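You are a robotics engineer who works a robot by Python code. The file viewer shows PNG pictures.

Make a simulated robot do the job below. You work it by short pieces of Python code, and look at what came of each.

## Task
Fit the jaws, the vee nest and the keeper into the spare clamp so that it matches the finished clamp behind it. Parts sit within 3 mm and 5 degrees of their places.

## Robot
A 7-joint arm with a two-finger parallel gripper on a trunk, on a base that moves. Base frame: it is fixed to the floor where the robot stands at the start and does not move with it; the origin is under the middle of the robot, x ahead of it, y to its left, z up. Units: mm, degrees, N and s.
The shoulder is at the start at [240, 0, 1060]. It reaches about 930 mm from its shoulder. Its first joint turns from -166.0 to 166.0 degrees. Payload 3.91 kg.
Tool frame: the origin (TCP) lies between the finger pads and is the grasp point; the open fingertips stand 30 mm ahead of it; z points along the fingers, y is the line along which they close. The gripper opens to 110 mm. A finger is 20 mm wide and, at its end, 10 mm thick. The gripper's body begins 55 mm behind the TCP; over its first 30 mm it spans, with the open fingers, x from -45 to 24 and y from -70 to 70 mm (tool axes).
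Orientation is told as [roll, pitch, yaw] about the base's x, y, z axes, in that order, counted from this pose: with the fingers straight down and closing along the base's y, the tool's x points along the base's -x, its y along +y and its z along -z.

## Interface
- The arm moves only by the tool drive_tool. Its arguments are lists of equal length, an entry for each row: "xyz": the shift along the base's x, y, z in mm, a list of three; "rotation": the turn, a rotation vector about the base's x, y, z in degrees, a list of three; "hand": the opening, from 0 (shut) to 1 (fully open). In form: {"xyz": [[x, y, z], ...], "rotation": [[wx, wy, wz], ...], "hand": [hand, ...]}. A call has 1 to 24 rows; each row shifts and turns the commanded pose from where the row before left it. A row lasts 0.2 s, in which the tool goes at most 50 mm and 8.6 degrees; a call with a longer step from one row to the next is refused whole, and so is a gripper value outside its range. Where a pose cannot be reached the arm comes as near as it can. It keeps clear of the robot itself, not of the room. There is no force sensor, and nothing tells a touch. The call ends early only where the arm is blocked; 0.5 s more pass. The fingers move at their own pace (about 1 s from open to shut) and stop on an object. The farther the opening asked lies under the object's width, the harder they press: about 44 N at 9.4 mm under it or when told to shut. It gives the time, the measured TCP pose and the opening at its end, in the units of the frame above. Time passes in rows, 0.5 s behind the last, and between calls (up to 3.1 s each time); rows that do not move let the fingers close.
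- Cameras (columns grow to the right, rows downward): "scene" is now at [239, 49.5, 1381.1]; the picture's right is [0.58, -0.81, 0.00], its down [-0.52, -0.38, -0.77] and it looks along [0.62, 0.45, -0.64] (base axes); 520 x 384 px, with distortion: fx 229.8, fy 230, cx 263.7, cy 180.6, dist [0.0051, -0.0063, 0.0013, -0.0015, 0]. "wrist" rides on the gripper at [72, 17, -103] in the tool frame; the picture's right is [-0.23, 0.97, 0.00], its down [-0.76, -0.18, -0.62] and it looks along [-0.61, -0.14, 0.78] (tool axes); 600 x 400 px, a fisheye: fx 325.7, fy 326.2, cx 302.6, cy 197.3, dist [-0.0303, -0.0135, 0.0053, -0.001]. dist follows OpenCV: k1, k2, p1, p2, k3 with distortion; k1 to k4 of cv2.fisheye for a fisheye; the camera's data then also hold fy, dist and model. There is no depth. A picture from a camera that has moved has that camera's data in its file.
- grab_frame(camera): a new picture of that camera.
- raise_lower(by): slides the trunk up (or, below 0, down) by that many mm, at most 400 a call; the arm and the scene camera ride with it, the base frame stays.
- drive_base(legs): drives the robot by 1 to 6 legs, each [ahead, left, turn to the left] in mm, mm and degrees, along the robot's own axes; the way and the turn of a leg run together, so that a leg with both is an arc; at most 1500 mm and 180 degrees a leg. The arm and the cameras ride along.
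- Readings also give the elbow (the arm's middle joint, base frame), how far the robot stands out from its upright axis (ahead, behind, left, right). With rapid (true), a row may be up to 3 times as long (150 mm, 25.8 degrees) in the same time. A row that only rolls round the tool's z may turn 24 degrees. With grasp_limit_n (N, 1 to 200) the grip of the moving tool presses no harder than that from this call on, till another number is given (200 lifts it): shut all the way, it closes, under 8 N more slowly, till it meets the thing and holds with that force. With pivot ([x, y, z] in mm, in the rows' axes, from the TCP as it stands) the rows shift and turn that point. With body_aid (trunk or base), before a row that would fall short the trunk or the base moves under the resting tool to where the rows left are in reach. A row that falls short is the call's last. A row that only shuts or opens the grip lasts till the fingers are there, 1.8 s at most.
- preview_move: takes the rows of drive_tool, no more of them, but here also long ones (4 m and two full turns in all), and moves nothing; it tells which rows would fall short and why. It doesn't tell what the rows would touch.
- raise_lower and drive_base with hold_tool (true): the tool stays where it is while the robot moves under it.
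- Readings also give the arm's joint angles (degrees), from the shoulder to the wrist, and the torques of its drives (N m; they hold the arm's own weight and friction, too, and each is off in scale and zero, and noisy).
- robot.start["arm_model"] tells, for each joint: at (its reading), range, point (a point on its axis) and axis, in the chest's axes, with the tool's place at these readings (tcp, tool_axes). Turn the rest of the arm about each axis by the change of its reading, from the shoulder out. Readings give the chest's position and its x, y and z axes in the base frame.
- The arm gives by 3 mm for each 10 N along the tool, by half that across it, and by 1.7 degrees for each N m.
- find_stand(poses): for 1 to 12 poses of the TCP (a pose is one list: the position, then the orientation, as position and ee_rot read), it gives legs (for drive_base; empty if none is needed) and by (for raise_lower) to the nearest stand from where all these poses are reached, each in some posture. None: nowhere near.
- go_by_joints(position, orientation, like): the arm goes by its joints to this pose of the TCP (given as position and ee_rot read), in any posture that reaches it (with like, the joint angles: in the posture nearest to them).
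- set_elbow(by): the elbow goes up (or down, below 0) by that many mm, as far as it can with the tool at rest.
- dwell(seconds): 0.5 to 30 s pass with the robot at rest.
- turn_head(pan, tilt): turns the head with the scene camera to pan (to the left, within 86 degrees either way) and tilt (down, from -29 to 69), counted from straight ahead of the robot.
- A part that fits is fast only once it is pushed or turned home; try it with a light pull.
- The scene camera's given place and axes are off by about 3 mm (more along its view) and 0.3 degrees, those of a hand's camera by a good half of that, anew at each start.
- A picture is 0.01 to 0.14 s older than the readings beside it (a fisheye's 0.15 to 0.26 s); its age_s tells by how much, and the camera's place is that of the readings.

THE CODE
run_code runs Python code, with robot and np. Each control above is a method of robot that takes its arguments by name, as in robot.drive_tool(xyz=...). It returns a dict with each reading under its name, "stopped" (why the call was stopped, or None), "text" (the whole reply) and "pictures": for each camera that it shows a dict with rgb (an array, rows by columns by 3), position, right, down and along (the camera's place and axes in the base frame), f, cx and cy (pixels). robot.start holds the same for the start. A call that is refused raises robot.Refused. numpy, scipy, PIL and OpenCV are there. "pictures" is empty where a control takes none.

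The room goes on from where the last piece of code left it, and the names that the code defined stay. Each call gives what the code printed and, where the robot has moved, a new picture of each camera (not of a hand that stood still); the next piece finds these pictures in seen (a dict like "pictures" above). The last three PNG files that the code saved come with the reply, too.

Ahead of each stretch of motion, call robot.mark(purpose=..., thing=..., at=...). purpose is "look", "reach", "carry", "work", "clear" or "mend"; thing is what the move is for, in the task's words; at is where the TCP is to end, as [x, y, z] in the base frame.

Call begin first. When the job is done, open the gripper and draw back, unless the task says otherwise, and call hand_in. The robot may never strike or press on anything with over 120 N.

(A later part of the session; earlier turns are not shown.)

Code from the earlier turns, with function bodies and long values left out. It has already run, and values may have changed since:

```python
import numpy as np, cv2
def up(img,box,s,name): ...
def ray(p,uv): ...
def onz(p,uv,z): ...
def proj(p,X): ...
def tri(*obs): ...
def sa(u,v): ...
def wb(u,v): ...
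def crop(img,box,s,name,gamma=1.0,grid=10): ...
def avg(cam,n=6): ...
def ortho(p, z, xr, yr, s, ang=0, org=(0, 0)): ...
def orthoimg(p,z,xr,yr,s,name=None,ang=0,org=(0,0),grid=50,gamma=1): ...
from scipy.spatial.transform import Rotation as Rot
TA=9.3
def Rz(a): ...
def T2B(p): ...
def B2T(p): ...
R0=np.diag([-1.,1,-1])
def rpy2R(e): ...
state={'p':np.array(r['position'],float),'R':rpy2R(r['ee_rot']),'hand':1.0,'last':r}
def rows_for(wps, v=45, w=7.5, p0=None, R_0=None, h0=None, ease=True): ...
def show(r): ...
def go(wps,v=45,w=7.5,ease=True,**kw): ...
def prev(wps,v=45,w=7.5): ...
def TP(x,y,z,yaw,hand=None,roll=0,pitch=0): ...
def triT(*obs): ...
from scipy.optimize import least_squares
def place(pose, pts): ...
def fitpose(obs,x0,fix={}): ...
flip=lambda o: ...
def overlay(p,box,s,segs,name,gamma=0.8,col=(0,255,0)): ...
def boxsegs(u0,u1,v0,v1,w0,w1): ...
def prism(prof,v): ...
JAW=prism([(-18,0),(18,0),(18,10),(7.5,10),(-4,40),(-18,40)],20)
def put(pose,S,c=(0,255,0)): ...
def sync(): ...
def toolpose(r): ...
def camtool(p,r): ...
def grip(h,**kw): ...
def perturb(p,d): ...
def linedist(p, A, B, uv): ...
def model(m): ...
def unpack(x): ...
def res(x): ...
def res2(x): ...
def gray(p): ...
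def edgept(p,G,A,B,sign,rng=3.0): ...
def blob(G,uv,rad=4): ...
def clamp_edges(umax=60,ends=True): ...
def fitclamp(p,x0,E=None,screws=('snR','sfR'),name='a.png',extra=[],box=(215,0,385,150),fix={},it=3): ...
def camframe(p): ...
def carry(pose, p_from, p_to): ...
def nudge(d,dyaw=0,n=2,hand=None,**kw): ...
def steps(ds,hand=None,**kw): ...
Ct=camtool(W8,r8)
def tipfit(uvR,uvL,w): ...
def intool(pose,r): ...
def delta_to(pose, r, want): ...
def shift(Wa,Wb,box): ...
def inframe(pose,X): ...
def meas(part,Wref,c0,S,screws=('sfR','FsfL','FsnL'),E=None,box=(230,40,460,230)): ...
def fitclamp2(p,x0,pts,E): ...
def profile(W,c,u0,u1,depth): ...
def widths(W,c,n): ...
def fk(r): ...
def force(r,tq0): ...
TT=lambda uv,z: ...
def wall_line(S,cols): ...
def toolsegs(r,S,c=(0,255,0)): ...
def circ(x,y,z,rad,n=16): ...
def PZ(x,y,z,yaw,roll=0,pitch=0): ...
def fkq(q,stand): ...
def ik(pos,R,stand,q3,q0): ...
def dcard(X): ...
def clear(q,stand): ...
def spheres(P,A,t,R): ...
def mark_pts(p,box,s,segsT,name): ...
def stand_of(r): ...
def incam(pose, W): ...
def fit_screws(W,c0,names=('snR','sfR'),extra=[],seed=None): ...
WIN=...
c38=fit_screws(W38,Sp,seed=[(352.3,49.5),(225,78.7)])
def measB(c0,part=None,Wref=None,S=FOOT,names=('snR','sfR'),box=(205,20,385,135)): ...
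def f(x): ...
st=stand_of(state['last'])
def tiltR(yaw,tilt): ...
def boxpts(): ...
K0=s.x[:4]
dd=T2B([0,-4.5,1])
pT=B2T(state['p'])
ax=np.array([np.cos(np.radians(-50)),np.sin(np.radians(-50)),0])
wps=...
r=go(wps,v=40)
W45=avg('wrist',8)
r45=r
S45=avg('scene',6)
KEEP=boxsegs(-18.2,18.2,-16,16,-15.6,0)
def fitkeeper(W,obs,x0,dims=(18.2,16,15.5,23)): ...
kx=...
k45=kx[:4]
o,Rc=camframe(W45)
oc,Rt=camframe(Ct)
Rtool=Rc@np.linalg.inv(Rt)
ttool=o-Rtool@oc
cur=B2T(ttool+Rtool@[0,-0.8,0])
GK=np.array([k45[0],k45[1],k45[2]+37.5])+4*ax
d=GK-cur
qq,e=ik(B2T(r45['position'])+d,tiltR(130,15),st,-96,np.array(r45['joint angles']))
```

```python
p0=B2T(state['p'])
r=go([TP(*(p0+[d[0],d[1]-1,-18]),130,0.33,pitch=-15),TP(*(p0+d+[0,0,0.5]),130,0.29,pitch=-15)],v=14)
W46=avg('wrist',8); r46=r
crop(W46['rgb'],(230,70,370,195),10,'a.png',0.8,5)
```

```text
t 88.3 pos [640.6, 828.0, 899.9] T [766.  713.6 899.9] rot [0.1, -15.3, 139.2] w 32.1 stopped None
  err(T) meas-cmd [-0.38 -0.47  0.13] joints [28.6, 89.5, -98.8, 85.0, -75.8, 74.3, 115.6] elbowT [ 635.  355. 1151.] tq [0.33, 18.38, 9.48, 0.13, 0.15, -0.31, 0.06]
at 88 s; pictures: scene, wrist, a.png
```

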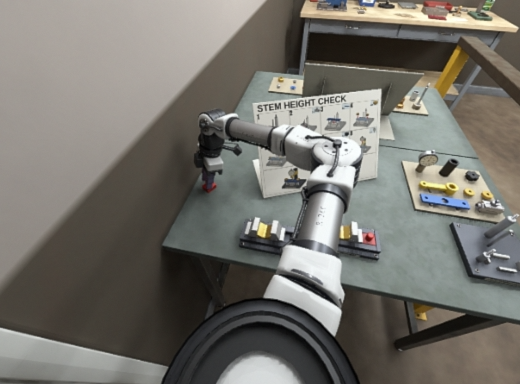

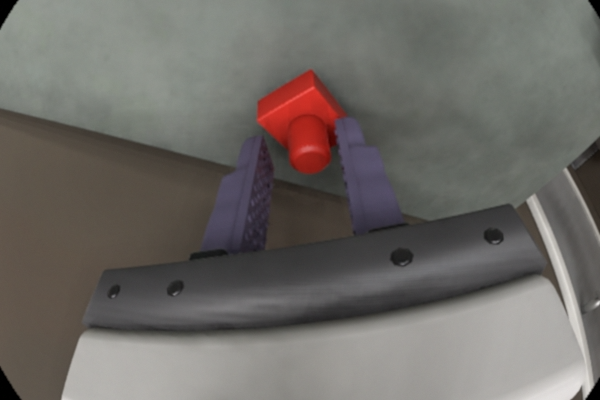

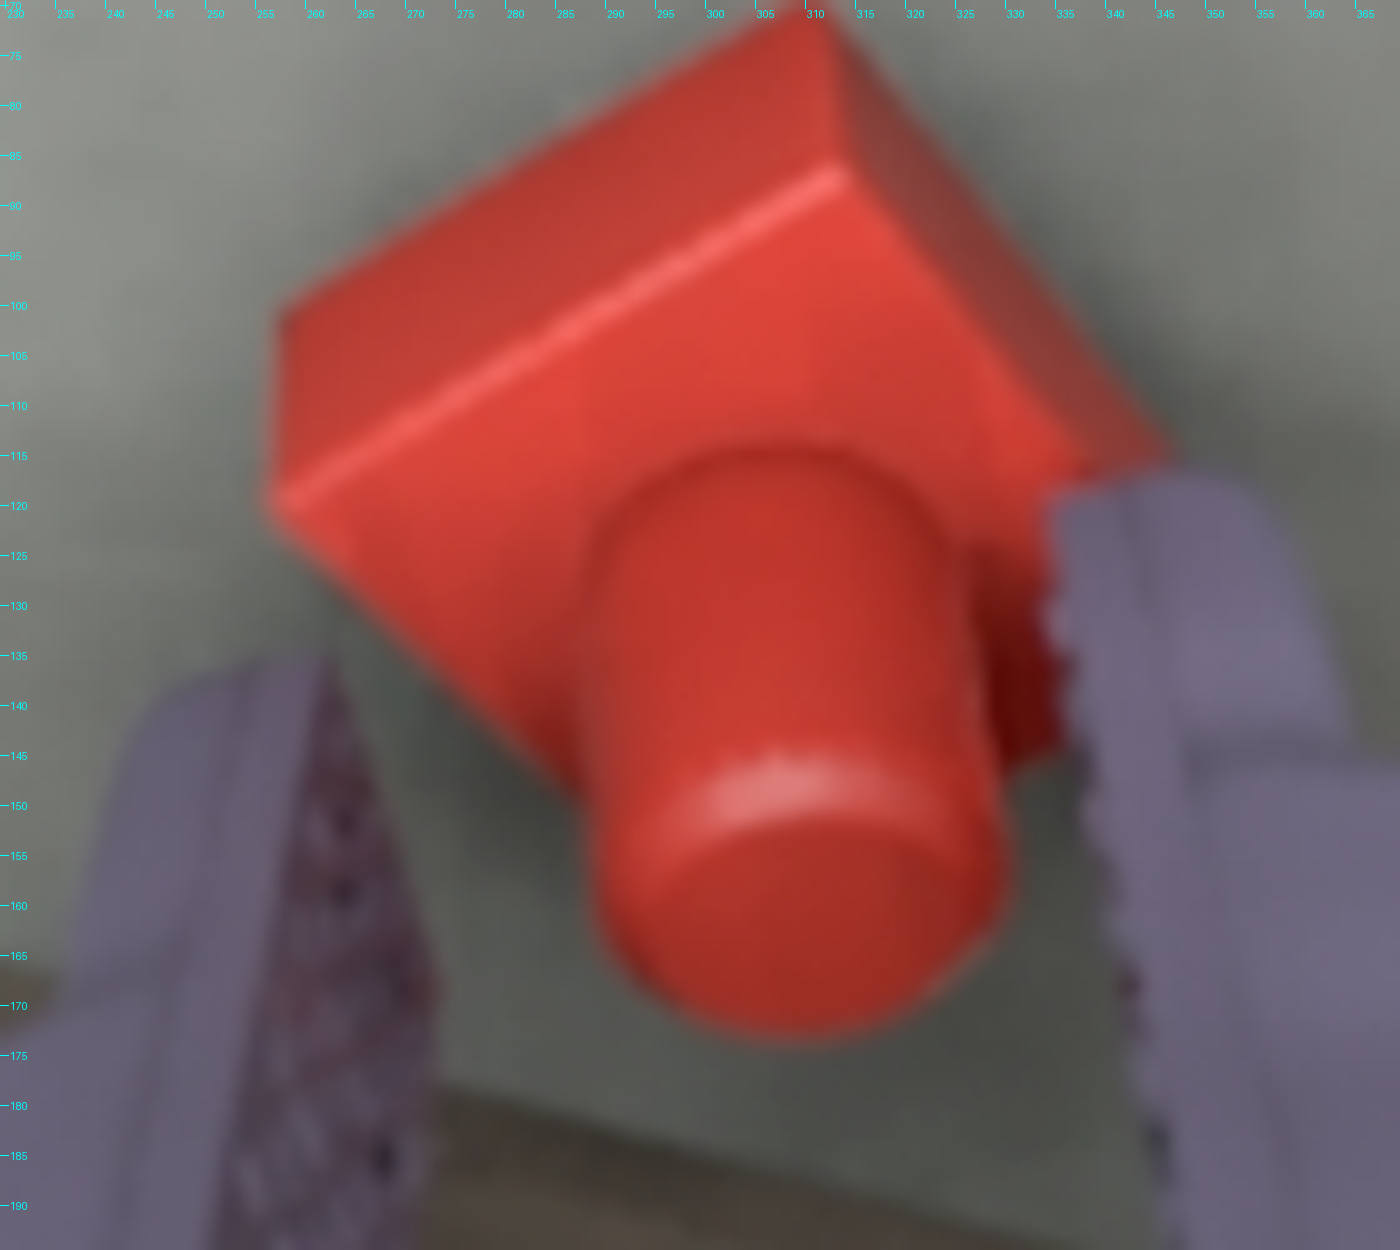

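```python
def fitK(W,obs,x0):
    return fitpose([(W,(0,0,22.8) if isinstance(pt,str) else np.array(pt)*[18.2,16,15.45],uv) for pt,uv in obs],x0)
k46=fitK(W46,[((1,-1,0),(313.3,86.3)),((1,-1,-1),(311,68.7)),((1,1,0),(255.7,120.3)),((1,1,-1),(257.2,101)),('k',(309.5,162))],k45)
def toolnow(W):
    o,Rc=camframe(W); oc,Rt=camframe(Ct); Rtool=Rc@np.linalg.inv(Rt); return B2T(o-Rtool@oc+Rtool@[0,-0.8,0])
d=np.array([k46[0],k46[1],k46[2]+37.5])+4*ax-toolnow(W46); print('delta',d.round(2),'along x',(d@ax).round(2),'across',(d@np.array([-ax[1],ax[0],0])).round(2))
overlay(W46,(230,60,370,195),8,put(k46,KEEP)+put(k46,circ(0,0,21.3,9))+put(k46,circ(0,0,0,9)),'a.png',0.8)
```

```text
pose [760.28 716.77 861.3  -29.04] rms 0.18 [ 0.2  0.  -0.4 -0.1  0.2 -0.1  0.1 -0.1 -0.1  0.2]
delta [-3.   -0.72  0.51] along x -1.38 across -2.76
at 88 s; pictures: a.png
```

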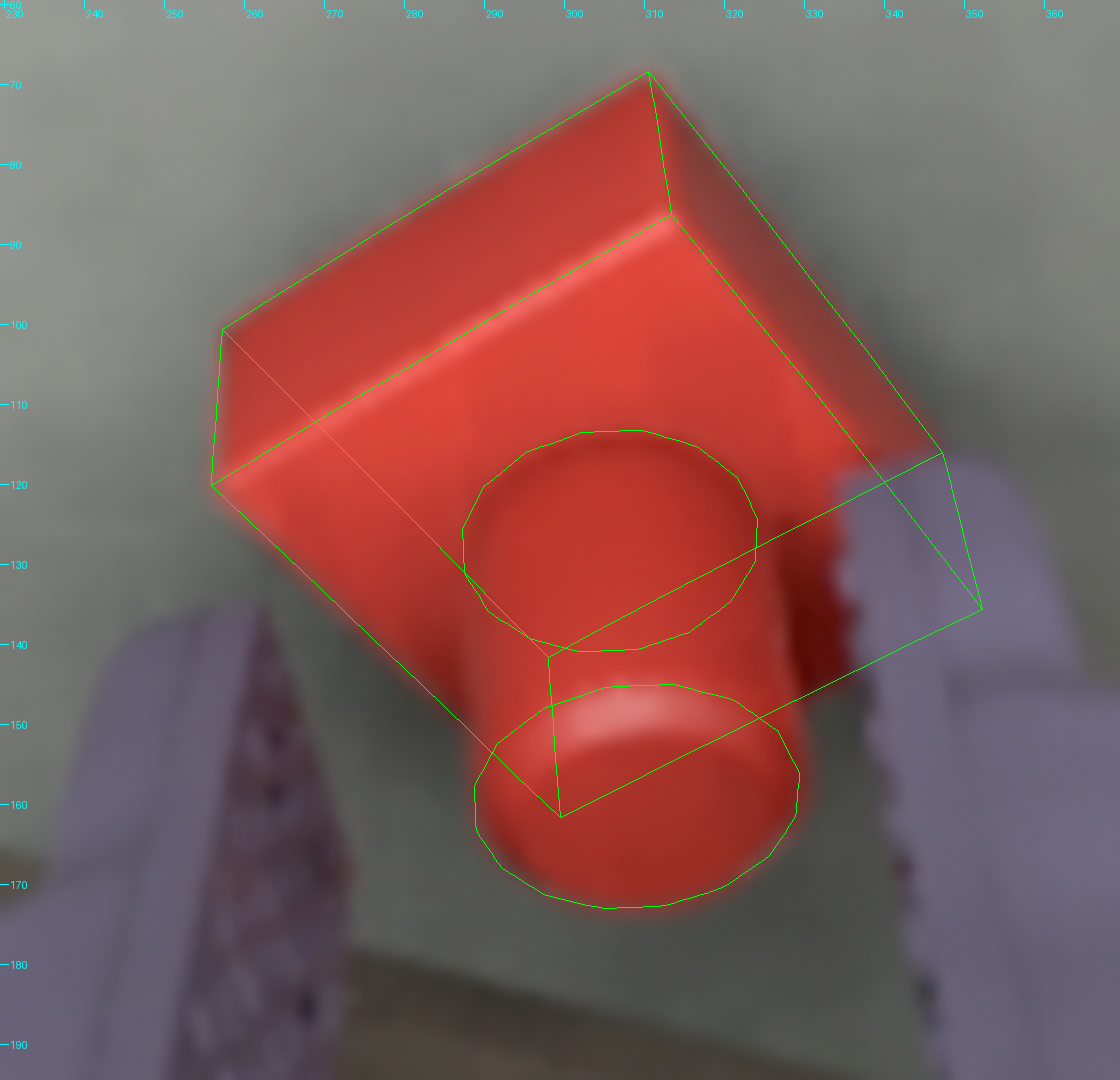

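```python
dd=[T2B([-2.6,-0.7,0]).tolist(),[0,0,0],[0,0,0],[0,0,0]]
r=robot.drive_tool(xyz=dd,rotation=[[0,0,0]]*4,hand=[0.26,0.22,0,0]); state.update(p=state['p']+np.sum(dd,0),hand=0.0,last=r); show(r)
W47=avg('wrist',6)
robot.mark(purpose="carry",thing="keeper",at=T2B([617,417,914]).tolist())
r=steps([[0,-0.5,3],[-0.5,-2,6],[-1,-4,9],[-1,-4,9]])
W48=avg('wrist',8); r48=r; print(shift(W47,W48,(262,75,335,160)))
crop(W48['rgb'],(230,60,370,195),10,'a.png',0.8,5)
```

```text
t 89.6 pos [639.2, 826.3, 899.6] T [764.3 712.1 899.6] rot [0.1, -15.3, 139.2] w 16.7 stopped None
  err(T) meas-cmd [ 0.56 -1.22 -0.17] joints [28.8, 89.6, -98.8, 85.5, -75.9, 74.2, 115.9] elbowT [ 638.  353. 1153.] tq [-0.04, 17.73, 9.5, 0.08, 0.15, -0.29, 0.05]
t 90.8 pos [636.7, 814.8, 927.2] T [760.  701.2 927.2] rot [0.0, -15.2, 139.2] w 16.7 stopped None
  err(T) meas-cmd [-1.27 -1.66  0.43] joints [31.0, 90.4, -96.4, 88.0, -75.7, 76.5, 116.7] elbowT [ 633.  341. 1166.] tq [0.12, 18.02, 10.09, -0.05, 0.31, -0.22, 0.06]
(0, 0, 0.9)
at 91 s; pictures: scene, wrist, a.png
```

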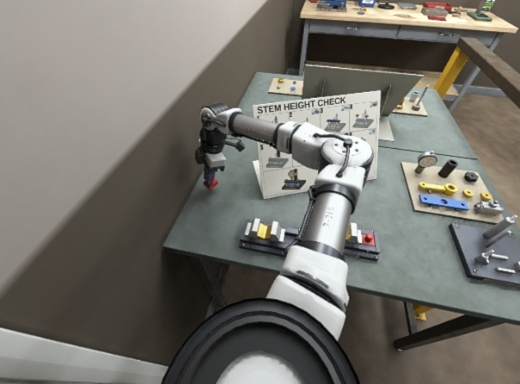

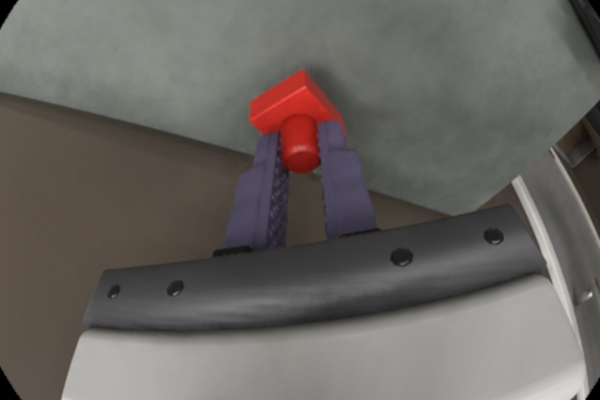

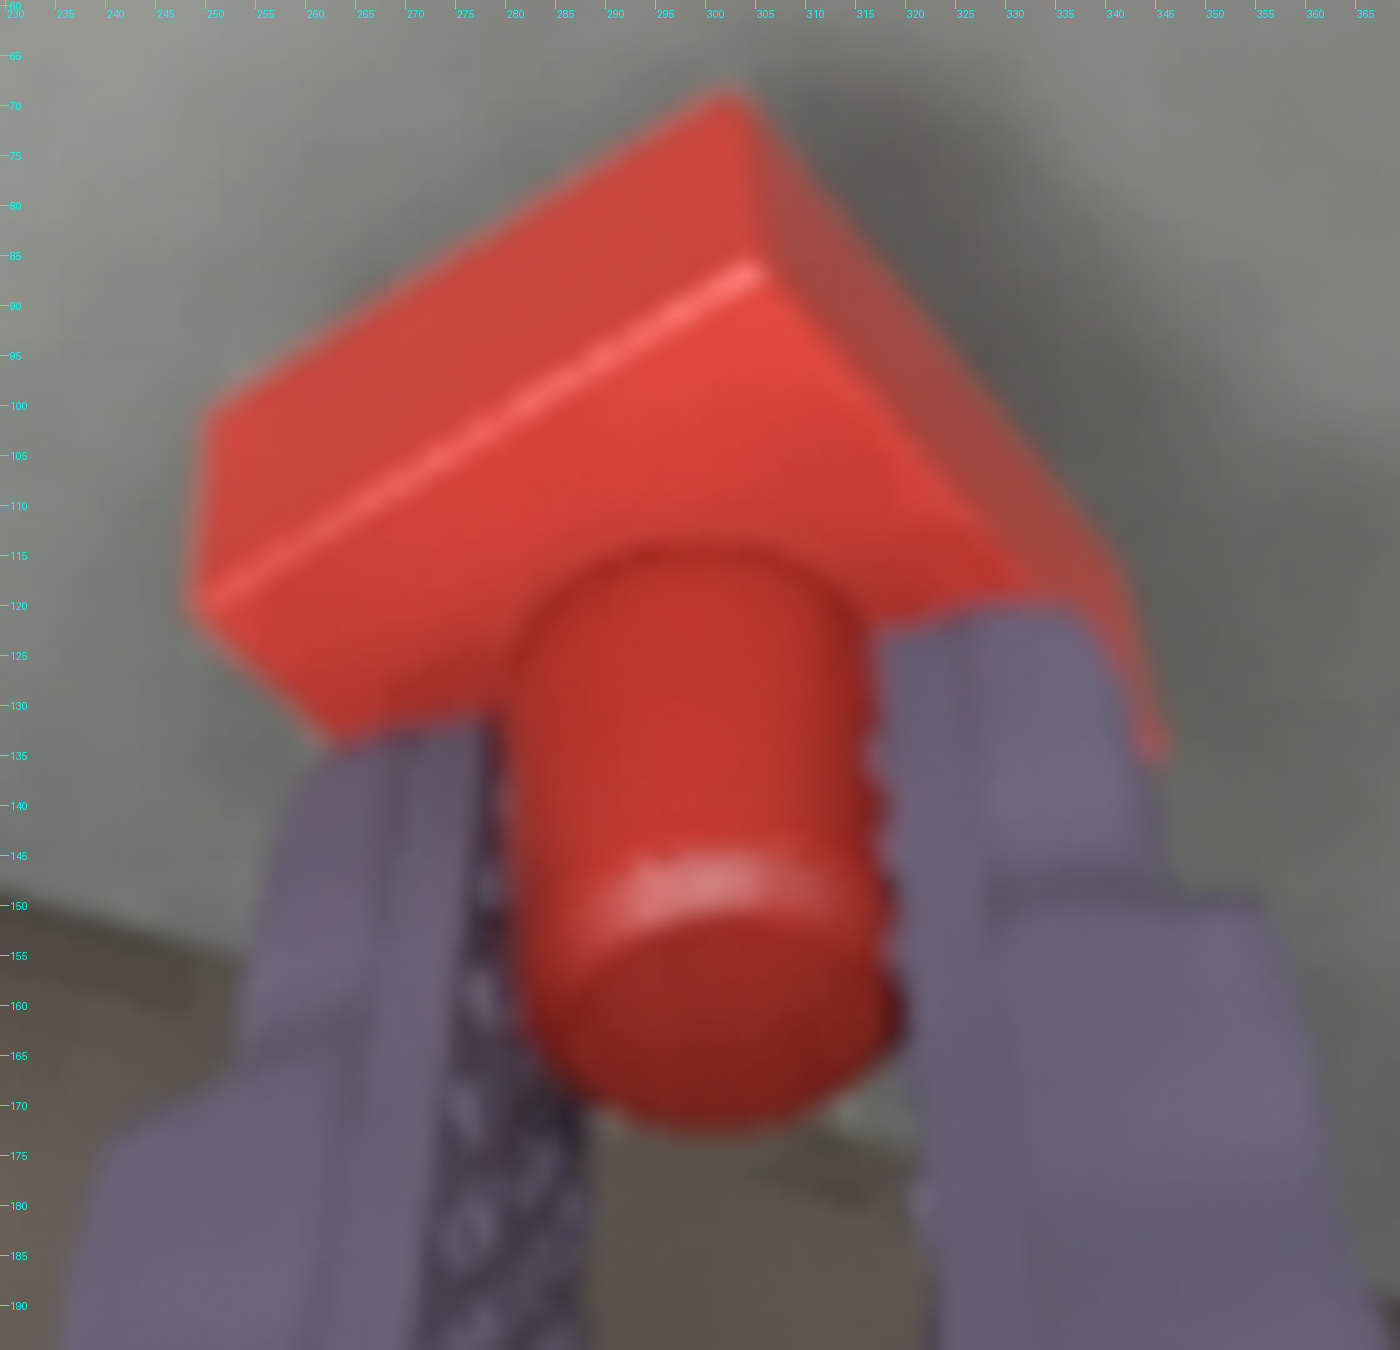

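```python
obs48=[((1,-1,0),(305,86)),((1,-1,-1),(302.5,67.7)),((1,1,0),(247.7,120.3)),((1,1,-1),(250,100.7)),((-1,-1,-1),(341.7,115.5)),((-1,-1,0),(346.5,135.5)),('k',(301,161.7))]
k48=fitK(W48,obs48,k46+[0,-10,27,0])
print(toolnow(W48), B2T(np.array(r48['position'])))
overlay(W48,(200,20,400,220),5,put(k48,KEEP),'a.png',0.7)
```

```text
pose [757.21 704.46 890.   -28.47] rms 0.31 [-0.  -0.5  0.3 -0.   0.3  0.1 -0.1  0.2 -0.2  0.1 -0.5 -0.4  0.2  0.6]
[759.01898666 701.56097775 926.06876896] [760.00582807 701.19688483 927.2       ]
at 91 s; pictures: a.png
```

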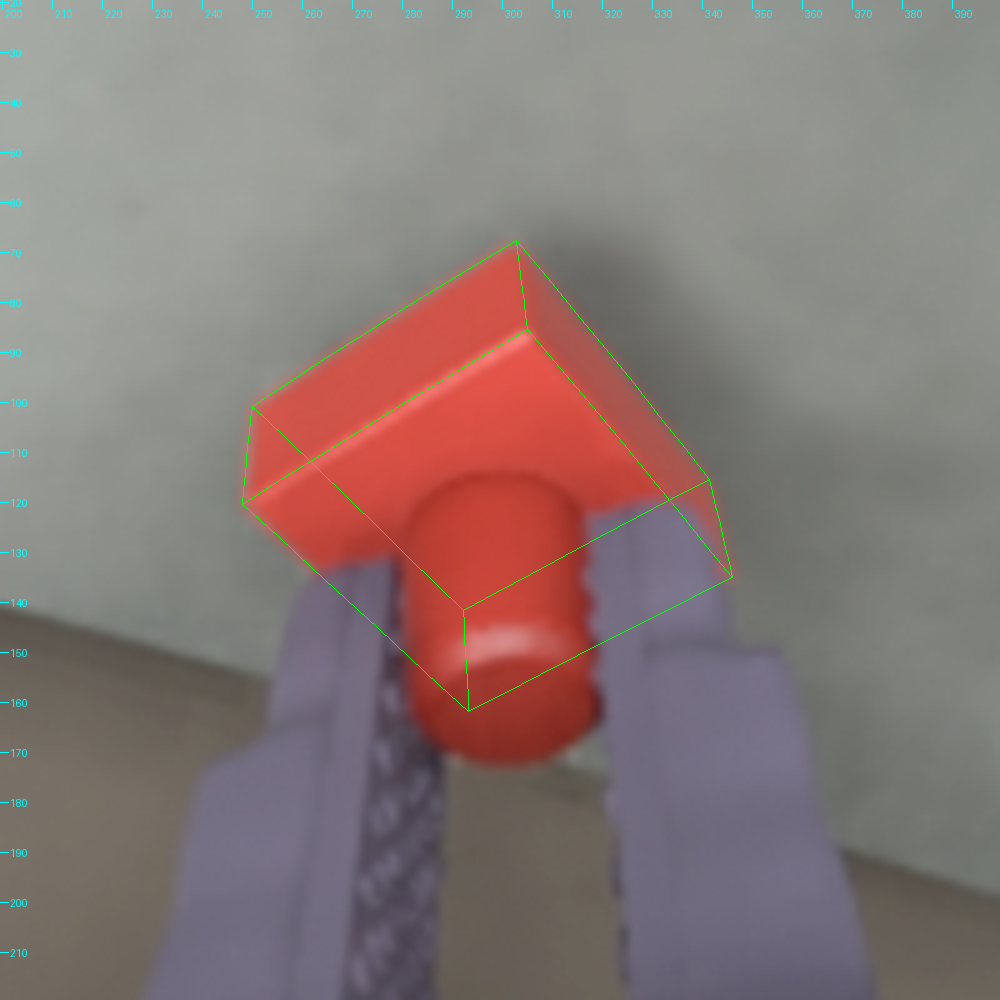

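```python
S49=avg('scene',4)
crop(S49['rgb'],(0,0,520,384),2,'a.png',0.8,grid=20)
off=B2T(np.array(r48['position']))-k48[:3]; print(off, Rz(118.5)@off)
wps=[TP(725,660,965,135,pitch=-15),TP(670,570,1000,175,pitch=-15),TP(630,470,1000,230,pitch=-15),TP(618,420,985,248.5,pitch=-15)]
prev(wps,30,7)
```

```text
[ 2.80053336 -3.26045305 37.19628183] [ 1.52904291  4.01691038 37.19628183]
20 every row is in reach
at 91 s; pictures: scene, wrist, a.png
```

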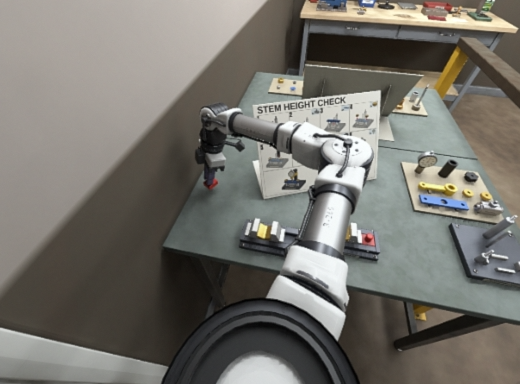

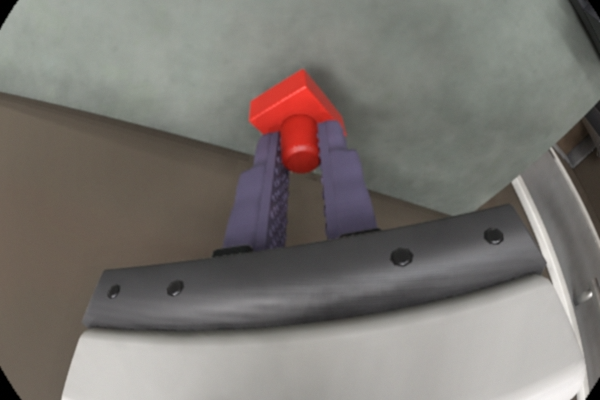

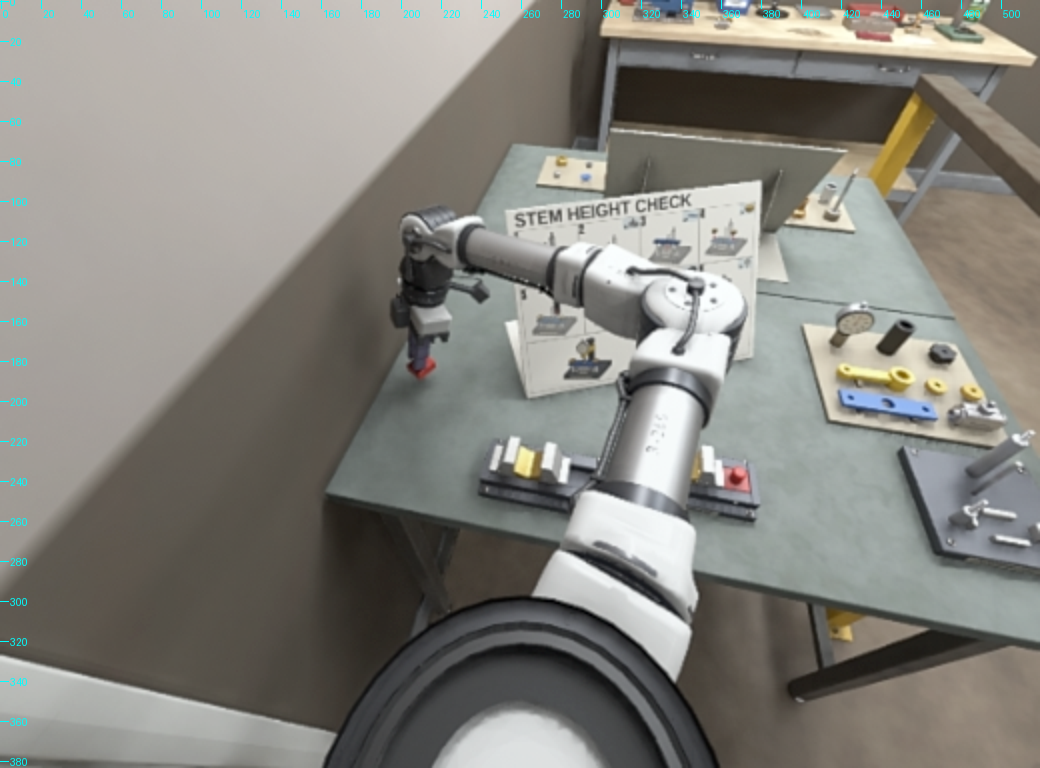

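```python
def pathclear(wps,v=30,w=7,r=None):
    r=r or state['last']; st=stand_of(r); q=np.array(r['joint angles'],float)
    rows,_,_=rows_for(wps,v,w); p=state['p'].copy(); R=state['R']
    for d,wv in zip(rows['xyz'],rows['rotation']):
        p=p+d; R=Rot.from_rotvec(np.radians(wv))*R
        RT=Rz(-TA)@R.as_matrix()
        q,e=ik(B2T(p),RT,st,q[2],q)
        print(B2T(p).round(0),q.round(0),round(e,1),clear(q,st))
print(R0)
print(tiltR(130,15).round(3)); print((Rz(-TA)@state['R'].as_matrix()).round(3))
```

```text
[[-1.  0.  0.]
 [ 0.  1.  0.]
 [ 0.  0. -1.]]
[[ 0.621 -0.766 -0.166]
 [-0.74  -0.643  0.198]
 [-0.259  0.    -0.966]]
[[-0.621 -0.766  0.166]
 [ 0.74  -0.643 -0.198]
 [ 0.259  0.     0.966]]
at 91 s; pictures: none, as the robot has not moved
```

```python
def pathclear(wps,v=30,w=7,r=None):
    r=r or state['last']; st=stand_of(r); q=np.array(r['joint angles'],float)
    rows,_,_=rows_for(wps,v,w); p=state['p'].copy(); R=state['R']
    for d,wv in zip(rows['xyz'],rows['rotation']):
        p=p+d; R=Rot.from_rotvec(np.radians(wv))*R
        RT=Rz(-TA)@R.as_matrix()@R0
        q,e=ik(B2T(p),RT,st,q[2],q)
        print(B2T(p).round(0),q.round(0),round(e,1),clear(q,st))
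print(clear(np.array(r48['joint angles']),stand_of(r48)))
wps=[TP(730,668,955,134,pitch=-15),TP(680,590,990,165,pitch=-15),TP(635,490,995,220,pitch=-15),TP(617,420,980,248.5,pitch=-15)]
pathclear(wps)
```

```text
(20, 'cam', 28, 'body')
[753. 694. 934.] [ 32.  92. -96.  90. -75.  77. 116.] 0.0 (22, 'cam', 31, 'body')
[737. 675. 949.] [ 35.  94. -96.  95. -73.  76. 116.] 0.0 (27, 'cam', 48, 'body')
[724. 658. 959.] [ 38.  96. -96.  99. -71.  77. 111.] 0.0 (33, 'cam', 62, 'body')
[713. 641. 967.] [ 40.  98. -96. 101. -69.  78. 105.] 0.0 (37, 'cam', 74, 'body')
[702. 624. 975.] [ 42.  99. -96. 104. -67.  79.  98.] 0.0 (44, 'cam', 87, 'body')
[691. 607. 982.] [ 45. 101. -96. 106. -66.  80.  91.] 0.0 (51, 'cam', 99, 'body')
[680. 591. 990.] [ 47. 103. -96. 109. -64.  81.  85.] 0.0 (60, 'cam', 113, 'body')
[675. 578. 991.] [ 48. 104. -96. 110. -64.  82.  78.] 0.0 (61, 'cam', 122, 'body')
[669. 566. 991.] [ 49. 104. -96. 111. -64.  83.  72.] 0.0 (63, 'cam', 132, 'body')
[664. 554. 992.] [ 50. 105. -96. 113. -64.  85.  65.] 0.0 (66, 'cam', 141, 'body')
[658. 542. 992.] [ 52. 106. -96. 114. -65.  85.  59.] 0.0 (70, 'cam', 152, 'body')
[653. 530. 993.] [ 53. 106. -96. 116. -66.  86.  53.] 0.0 (76, 'cam', 163, 'body')
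[647. 517. 994.] [ 54. 107. -96. 118. -66.  87.  46.] 0.0 (83, 'cam', 174, 'body')
[642. 505. 994.] [ 56. 108. -96. 120. -67.  87.  40.] 0.0 (91, 'cam', 187, 'body')
[636. 493. 995.] [ 58. 109. -96. 122. -68.  87.  33.] 0.0 (101, 'cam', 194, 'wrist')
[632. 478. 992.] [ 60. 109. -96. 124. -70.  87.  27.] 0.0 (110, 'cam', 199, 'cam')
[628. 461. 989.] [ 62. 109. -96. 126. -72.  88.  20.] 0.0 (120, 'cam', 206, 'cam')
[623. 445. 985.] [ 65. 109. -96. 128. -75.  88.  13.] 0.0 (131, 'cam', 213, 'cam')
[619. 428. 982.] [ 68. 109. -96. 131. -78.  88.   6.] 0.0 (143, 'cam', 221, 'cam')
[617. 420. 980.] [ 69. 109. -96. 132. -79.  88.   3.] 0.0 (150, 'cam', 226, 'cam')
at 91 s; pictures: none, as the robot has not moved
```

```python
robot.mark(purpose='carry',thing='keeper',at=T2B([617,418,913]).round(0).tolist())
wps=[TP(730,668,955,134,pitch=-15),TP(680,590,990,165,pitch=-15),TP(635,490,995,220,pitch=-15),TP(619,428,985,245,pitch=-15),TP(617,417,958,248.5,pitch=-15)]
r49=go(wps,30,7)
W49=avg('wrist',6); S49=avg('scene',4)
k49=carry(k48,W48,W49); print(k49)
overlay(W49,(180,0,420,200),5,put(k49,KEEP)+put(c38,WIN,(255,255,0)),'a.png',0.7)
print(JAW)
```

```text
t 95.4 pos [539.6, 510.5, 957.3] T [615.  416.6 957.3] rot [-0.2, -14.9, -102.4] w 16.7 stopped None
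  err(T) meas-cmd [-1.99 -0.41 -0.7 ] joints [70.5, 99.5, -96.3, 132.1, -85.7, 93.8, 4.4] elbowT [ 499.  138. 1221.] tq [-0.06, 12.58, 8.09, -0.36, 0.01, 0.17, 0.11]
[612.8444228  413.7474879  920.75342668  89.82303057]
[((-18, 20, 0), (18, 20, 0)), ((-18, -20, 0), (18, -20, 0)), ((-18, 20, 0), (-18, -20, 0)), ((18, 20, 0), (18, 20, 10)), ((18, -20, 0), (18, -20, 10)), ((18, 20, 0), (18, -20, 0)), ((18, 20, 10), (7.5, 20, 10)), ((18, -20, 10), (7.5, -20, 10)), ((18, 20, 10), (18, -20, 10)), ((7.5, 20, 10), (-4, 20, 40)), ((7.5, -20, 10), (-4, -20, 40)), ((7.5, 20, 10), (7.5, -20, 10)), ((-4, 20, 40), (-18, 20, 40)), ((-4, -20, 40), (-18, -20, 40)), ((-4, 20, 40), (-4, -20, 40)), ((-18, 20, 40), (-18, 20, 0)), ((-18, -20, 40), (-18, -20, 0)), ((-18, 20, 40), (-18, -20, 40))]
at 95 s; pictures: scene, wrist, a.png
```

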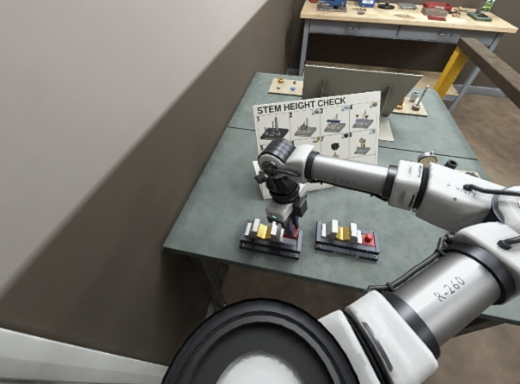

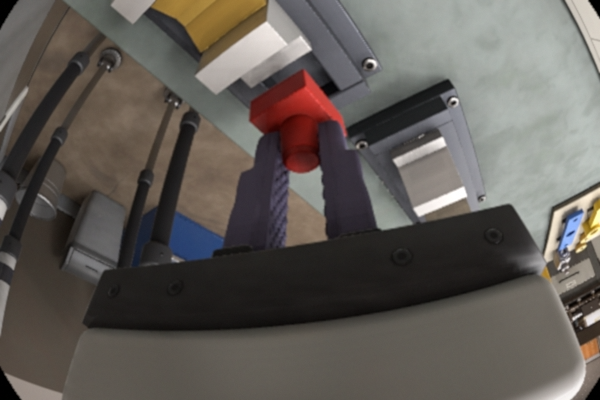

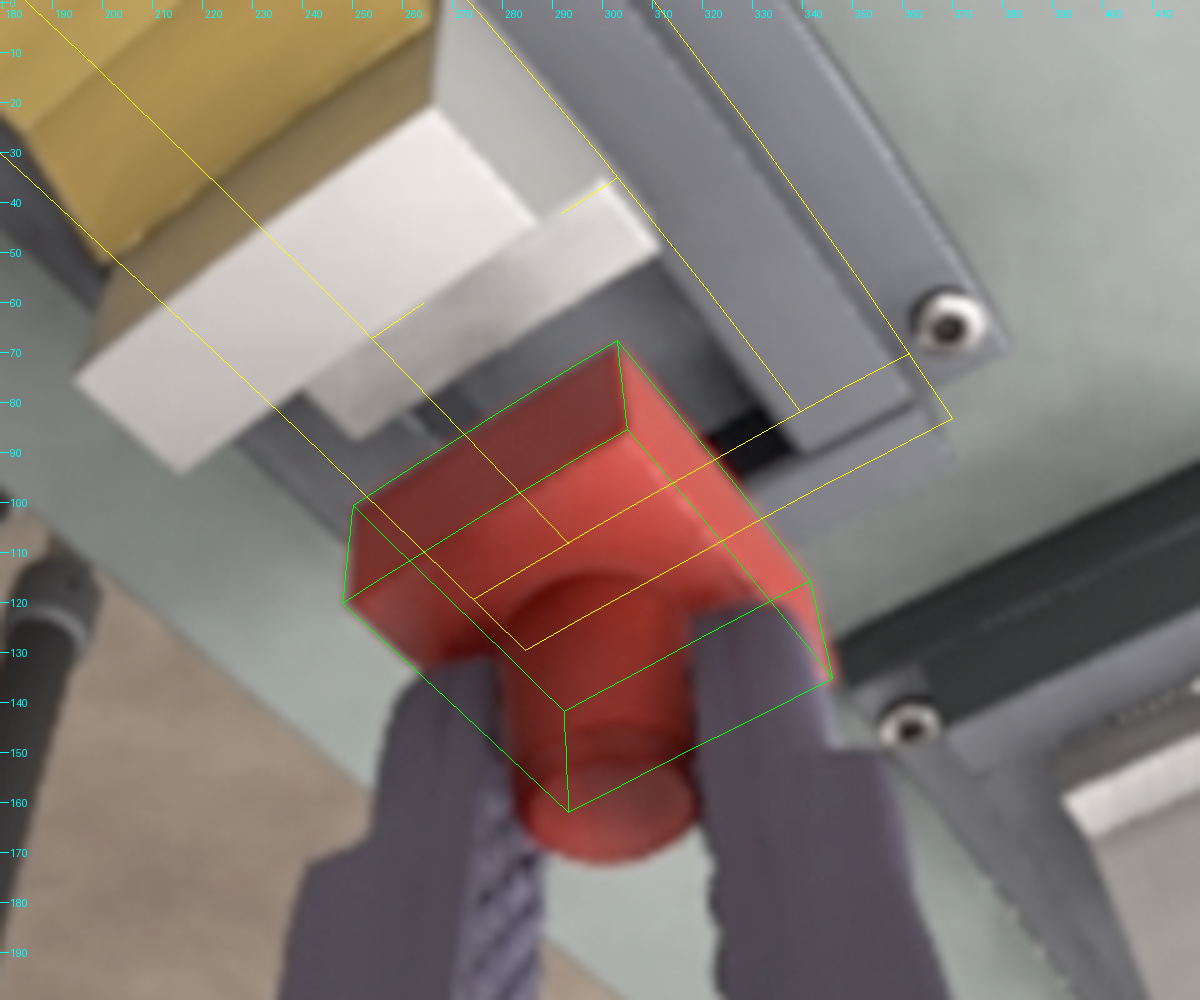

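```python
print(WIN)
c49=fit_screws(W49,c38,('sfR','FsnL','FsfL'),seed=[(369.3,65),(361.8,145.3),(454,102)])
crop(W49['rgb'],(280,0,400,120),10,'b.png',0.7)
overlay(W49,(220,0,480,200),5,put(k49,KEEP)+put(c49,WIN,(255,255,0)),'a.png',0.7)
```

```text
[((np.float64(-19.155149402803627), np.float64(16.963483718922685), 0), (np.float64(127.90499323291792), np.float64(16.963483718922685), 0)), ((np.float64(-19.155149402803627), np.float64(-16.963483718922685), 0), (np.float64(127.90499323291792), np.float64(-16.963483718922685), 0)), ((np.float64(19.155149402803627), np.float64(9.487964369378348), 0), (np.float64(19.155149402803627), np.float64(16.963483718922685), 0)), ((np.float64(19.155149402803627), np.float64(-9.487964369378348), 0), (np.float64(19.155149402803627), np.float64(-16.963483718922685), 0)), ((np.float64(-19.155149402803627), 32, 0), (np.float64(-19.155149402803627), -32, 0)), ((-30.4, 32, 0), (-30.4, -32, 0)), ((-30.4, 32, 0), (np.float64(127.90499323291792), 32, 0)), ((-30.4, -32, 0), (np.float64(127.90499323291792), -32, 0))]
[array([369.36,  65.82]), array([361.69, 145.85]), array([452.84, 102.77])]
pose [612.66 409.04 876.58  90.08] rms 0.02 [ 0.  0. -0.  0.  0. -0.]
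at 95 s; pictures: b.png, a.png
```

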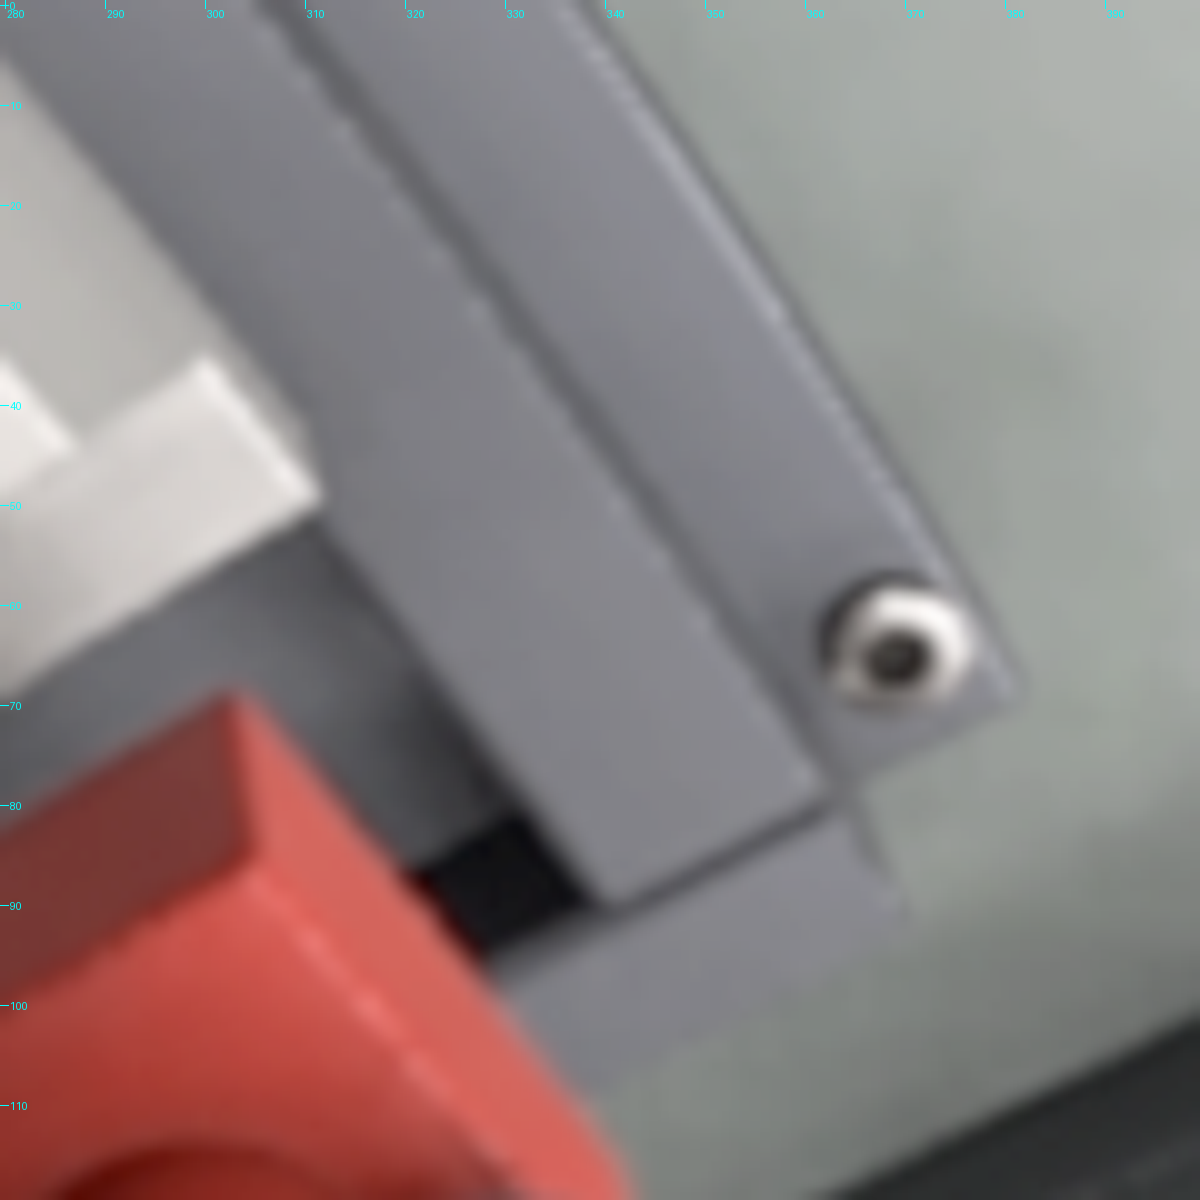

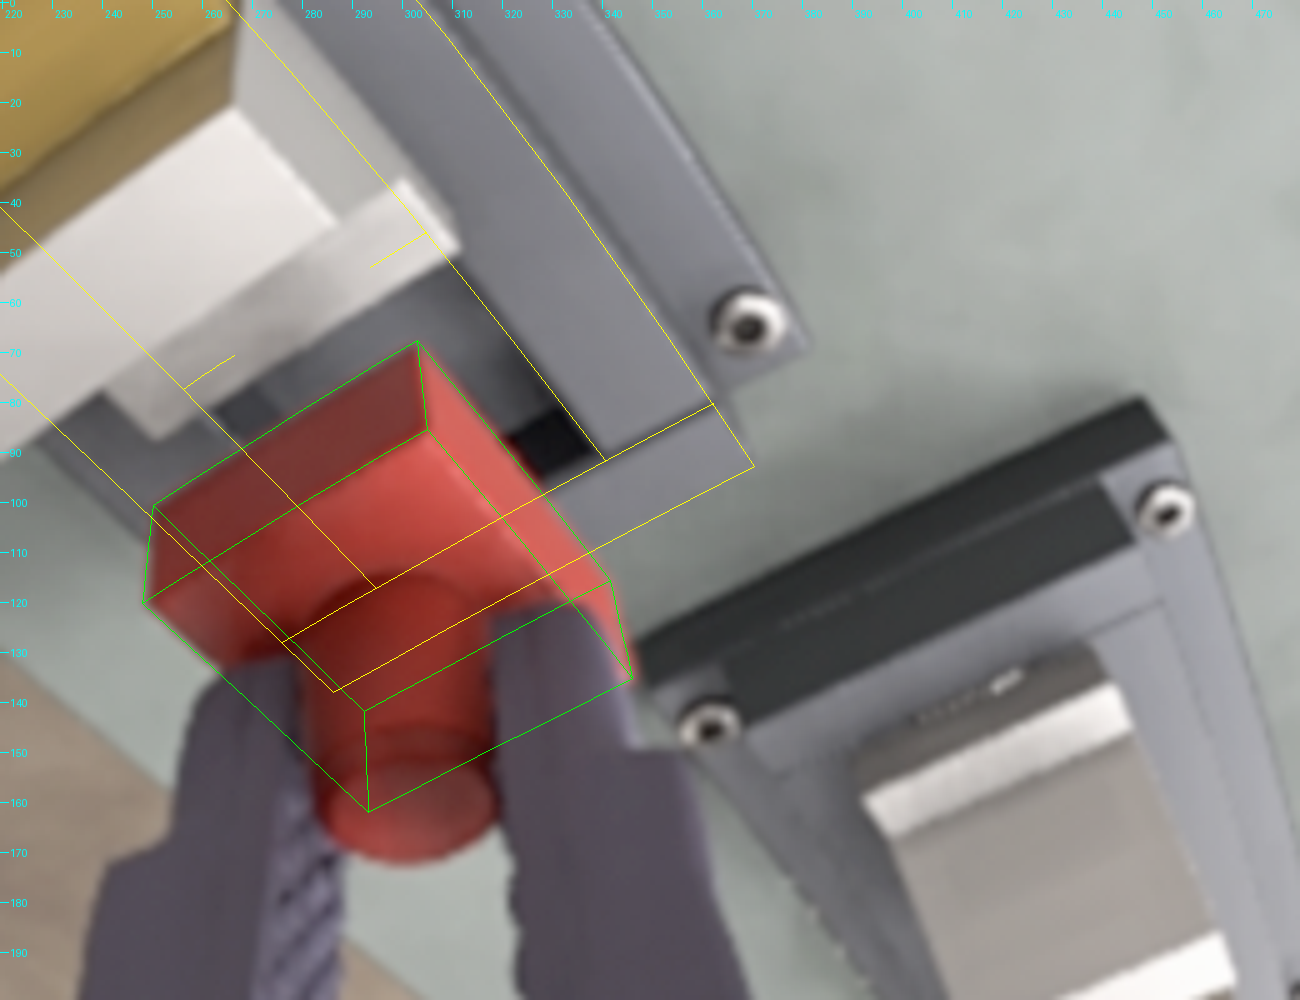

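```python
def uvw(c,X): return ((B2T(X)-c[:3])@Rz(c[3])).round(2)
for nm,uv,z in [('stepR',(311.3,49.3),10),('stepL',(250.7,87.5),10),('topR',(287,44.5),40),('topL',(215.5,94),40),('topR2',(266.5,21),40),('topL2',(194.5,75.5),40),('wf',(340.5,90.3),0),('wall',(328,96),0),('wall2',(361,80.5),0)]:
    print(nm,uvw(c49,onz(W49,uv,c49[2]+z)))
print(uvw(c49,T2B(k49[:3])))
```

```text
stepR [ 20.09 -20.84  10.  ]
stepL [20.29 19.25 10.  ]
topR [ 41.88 -20.74  40.  ]
topL [41.97 19.43 40.  ]
topR2 [ 55.52 -20.81  40.  ]
topL2 [55.59 19.47 40.  ]
wf [-18.25 -17.42   0.  ]
wall [-17.53  -8.95   0.  ]
wall2 [-18.95 -31.33   0.  ]
[ 4.71 -0.19 44.18]
at 95 s; pictures: none, as the robot has not moved
```

```python
r50=steps([[0.1,-2.5,-6],[0.0,-1.8,-6.5],[0,0,-3.5]])
W50=avg('wrist',6)
k50=carry(k48,W48,W50); print(k50)
c50=fit_screws(W50,c49,('sfR','FsnL','FsfL'))
print('keeper in clamp',uvw(c50,T2B(k50[:3])),k50[3]-c50[3])
overlay(W50,(220,0,420,170),6,put(k50,KEEP)+put(c50,WIN,(255,255,0)),'a.png',0.7)
crop(W50['rgb'],(230,10,370,130),8,'b.png',0.7)
```

```text
t 96.2 pos [542.1, 508.1, 941.8] T [617.1 413.8 941.8] rot [-0.2, -14.9, -102.4] w 16.7 stopped None
  err(T) meas-cmd [-0.01  1.12 -0.2 ] joints [71.0, 99.1, -97.5, 131.9, -87.0, 93.2, 3.8] elbowT [ 498.  138. 1213.] tq [-0.12, 12.07, 7.67, -0.4, -0.15, 0.05, 0.13]
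[615.6783753  408.92276974 904.45093357  89.82745418]
[array([370.05,  73.47]), array([362.04, 156.75]), array([457.77, 111.57])]
pose [614.55 407.98 874.49  90.26] rms 0.13 [ 0.1  0.2 -0.2 -0.   0.1 -0.2]
keeper in clamp [ 0.93 -1.14 29.96] -0.4369445456388661
at 96 s; pictures: scene, wrist, a.png, b.png
```

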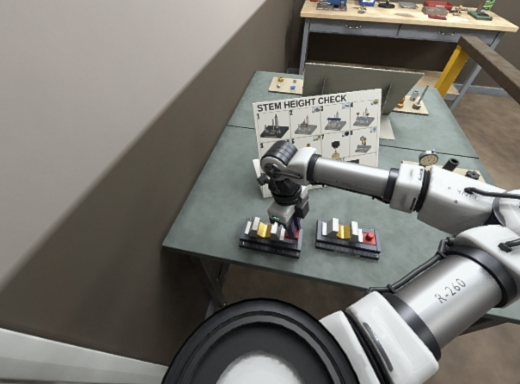

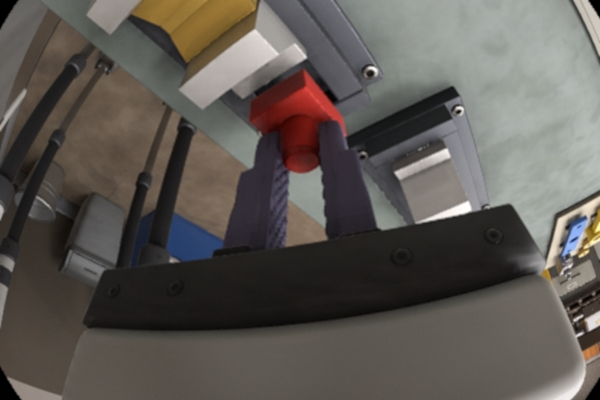

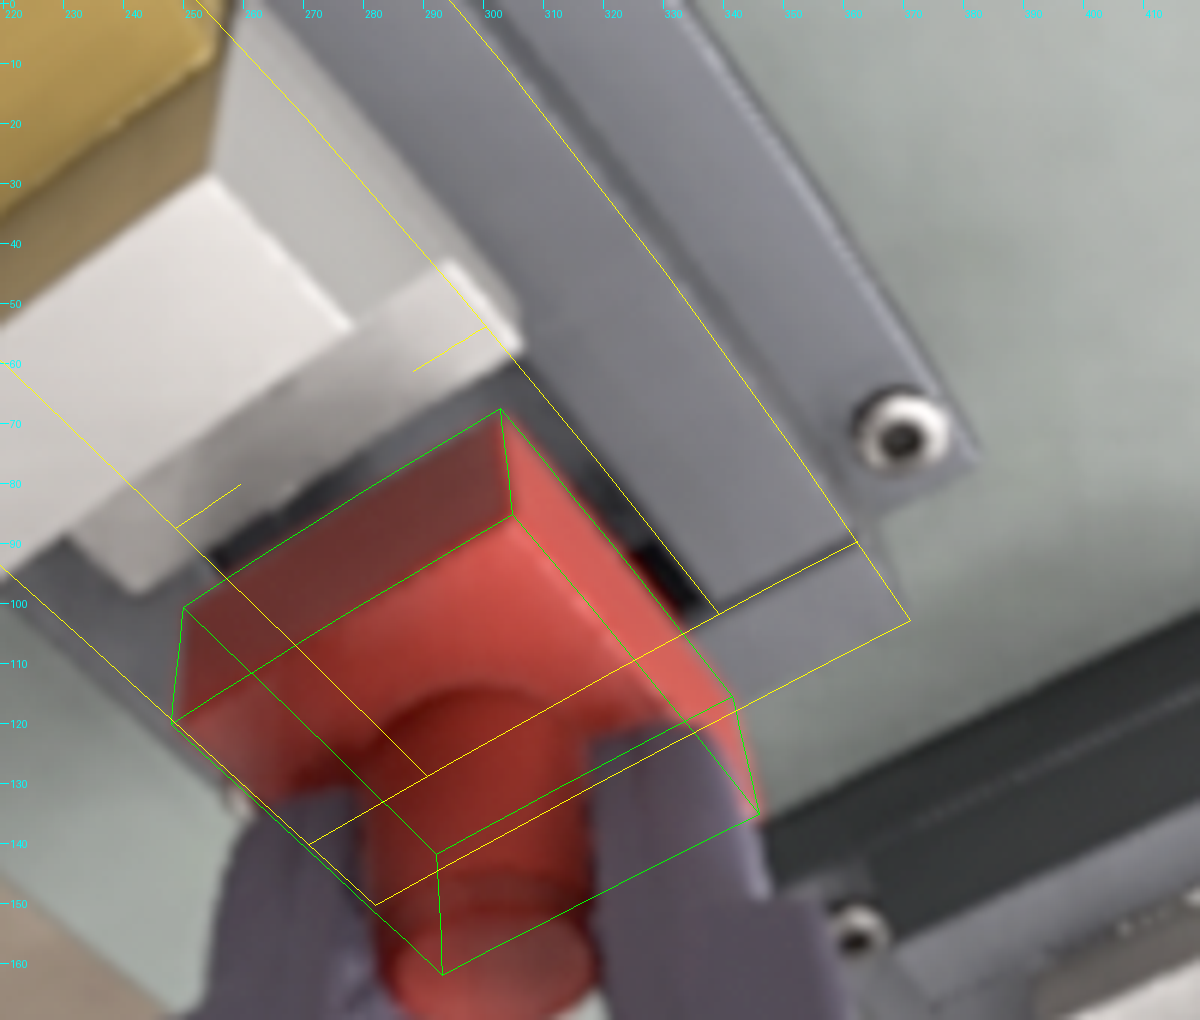

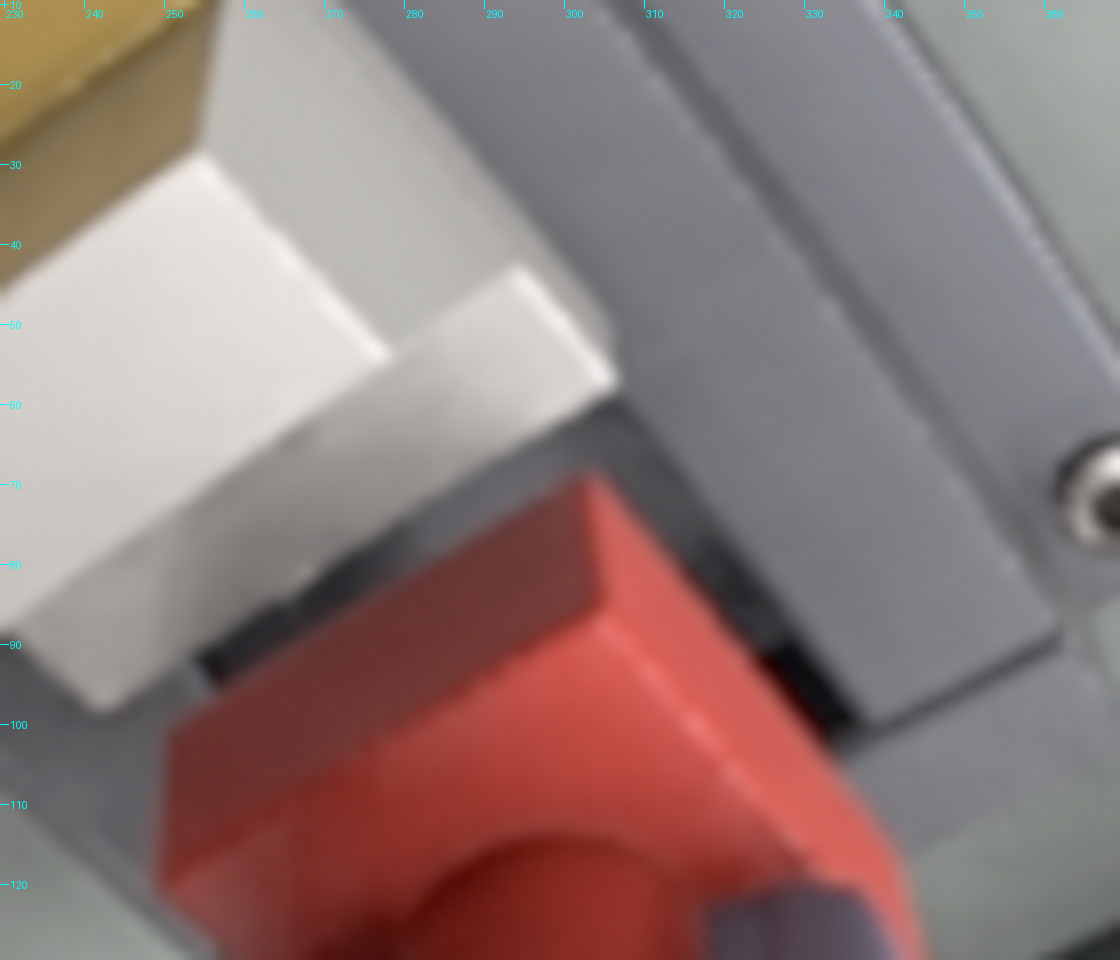

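```python
for nm,uv,z in [('stepR',(306.8,57.5),10),('stepL',(242.2,98.7),10),('topR',(278.5,54),40),('topR2',(254.7,28.5),40),('wf',(338.7,100.5),0),('wn_edge',(253.3,93),0),('wf_edge',(308,60.5),0),('wall2',(361.5,89.5),0)]:
    print(nm,uvw(c50,onz(W50,uv,c50[2]+z)))
print(B2T(W50['position'])-c50[:3])
print(W50.get('age_s'))
crop(S49['rgb'],(230,195,390,275),7,'a.png',0.7)
S50=avg('scene',6); crop(S50['rgb'],(230,195,390,275),7,'b.png',0.7)
```

```text
stepR [ 20.34 -20.76  10.  ]
stepL [20.64 19.29 10.  ]
topR [ 42.39 -20.84  40.  ]
topR2 [ 56.05 -20.76  40.  ]
wf [-18.07 -17.16   0.  ]
wn_edge [14.84 17.41  0.  ]
wf_edge [ 13.64 -17.75   0.  ]
wall2 [-18.76 -31.64   0.  ]
[ 54.73458484  87.57176239 148.00950335]
0.233
at 96 s; pictures: a.png, b.png
```

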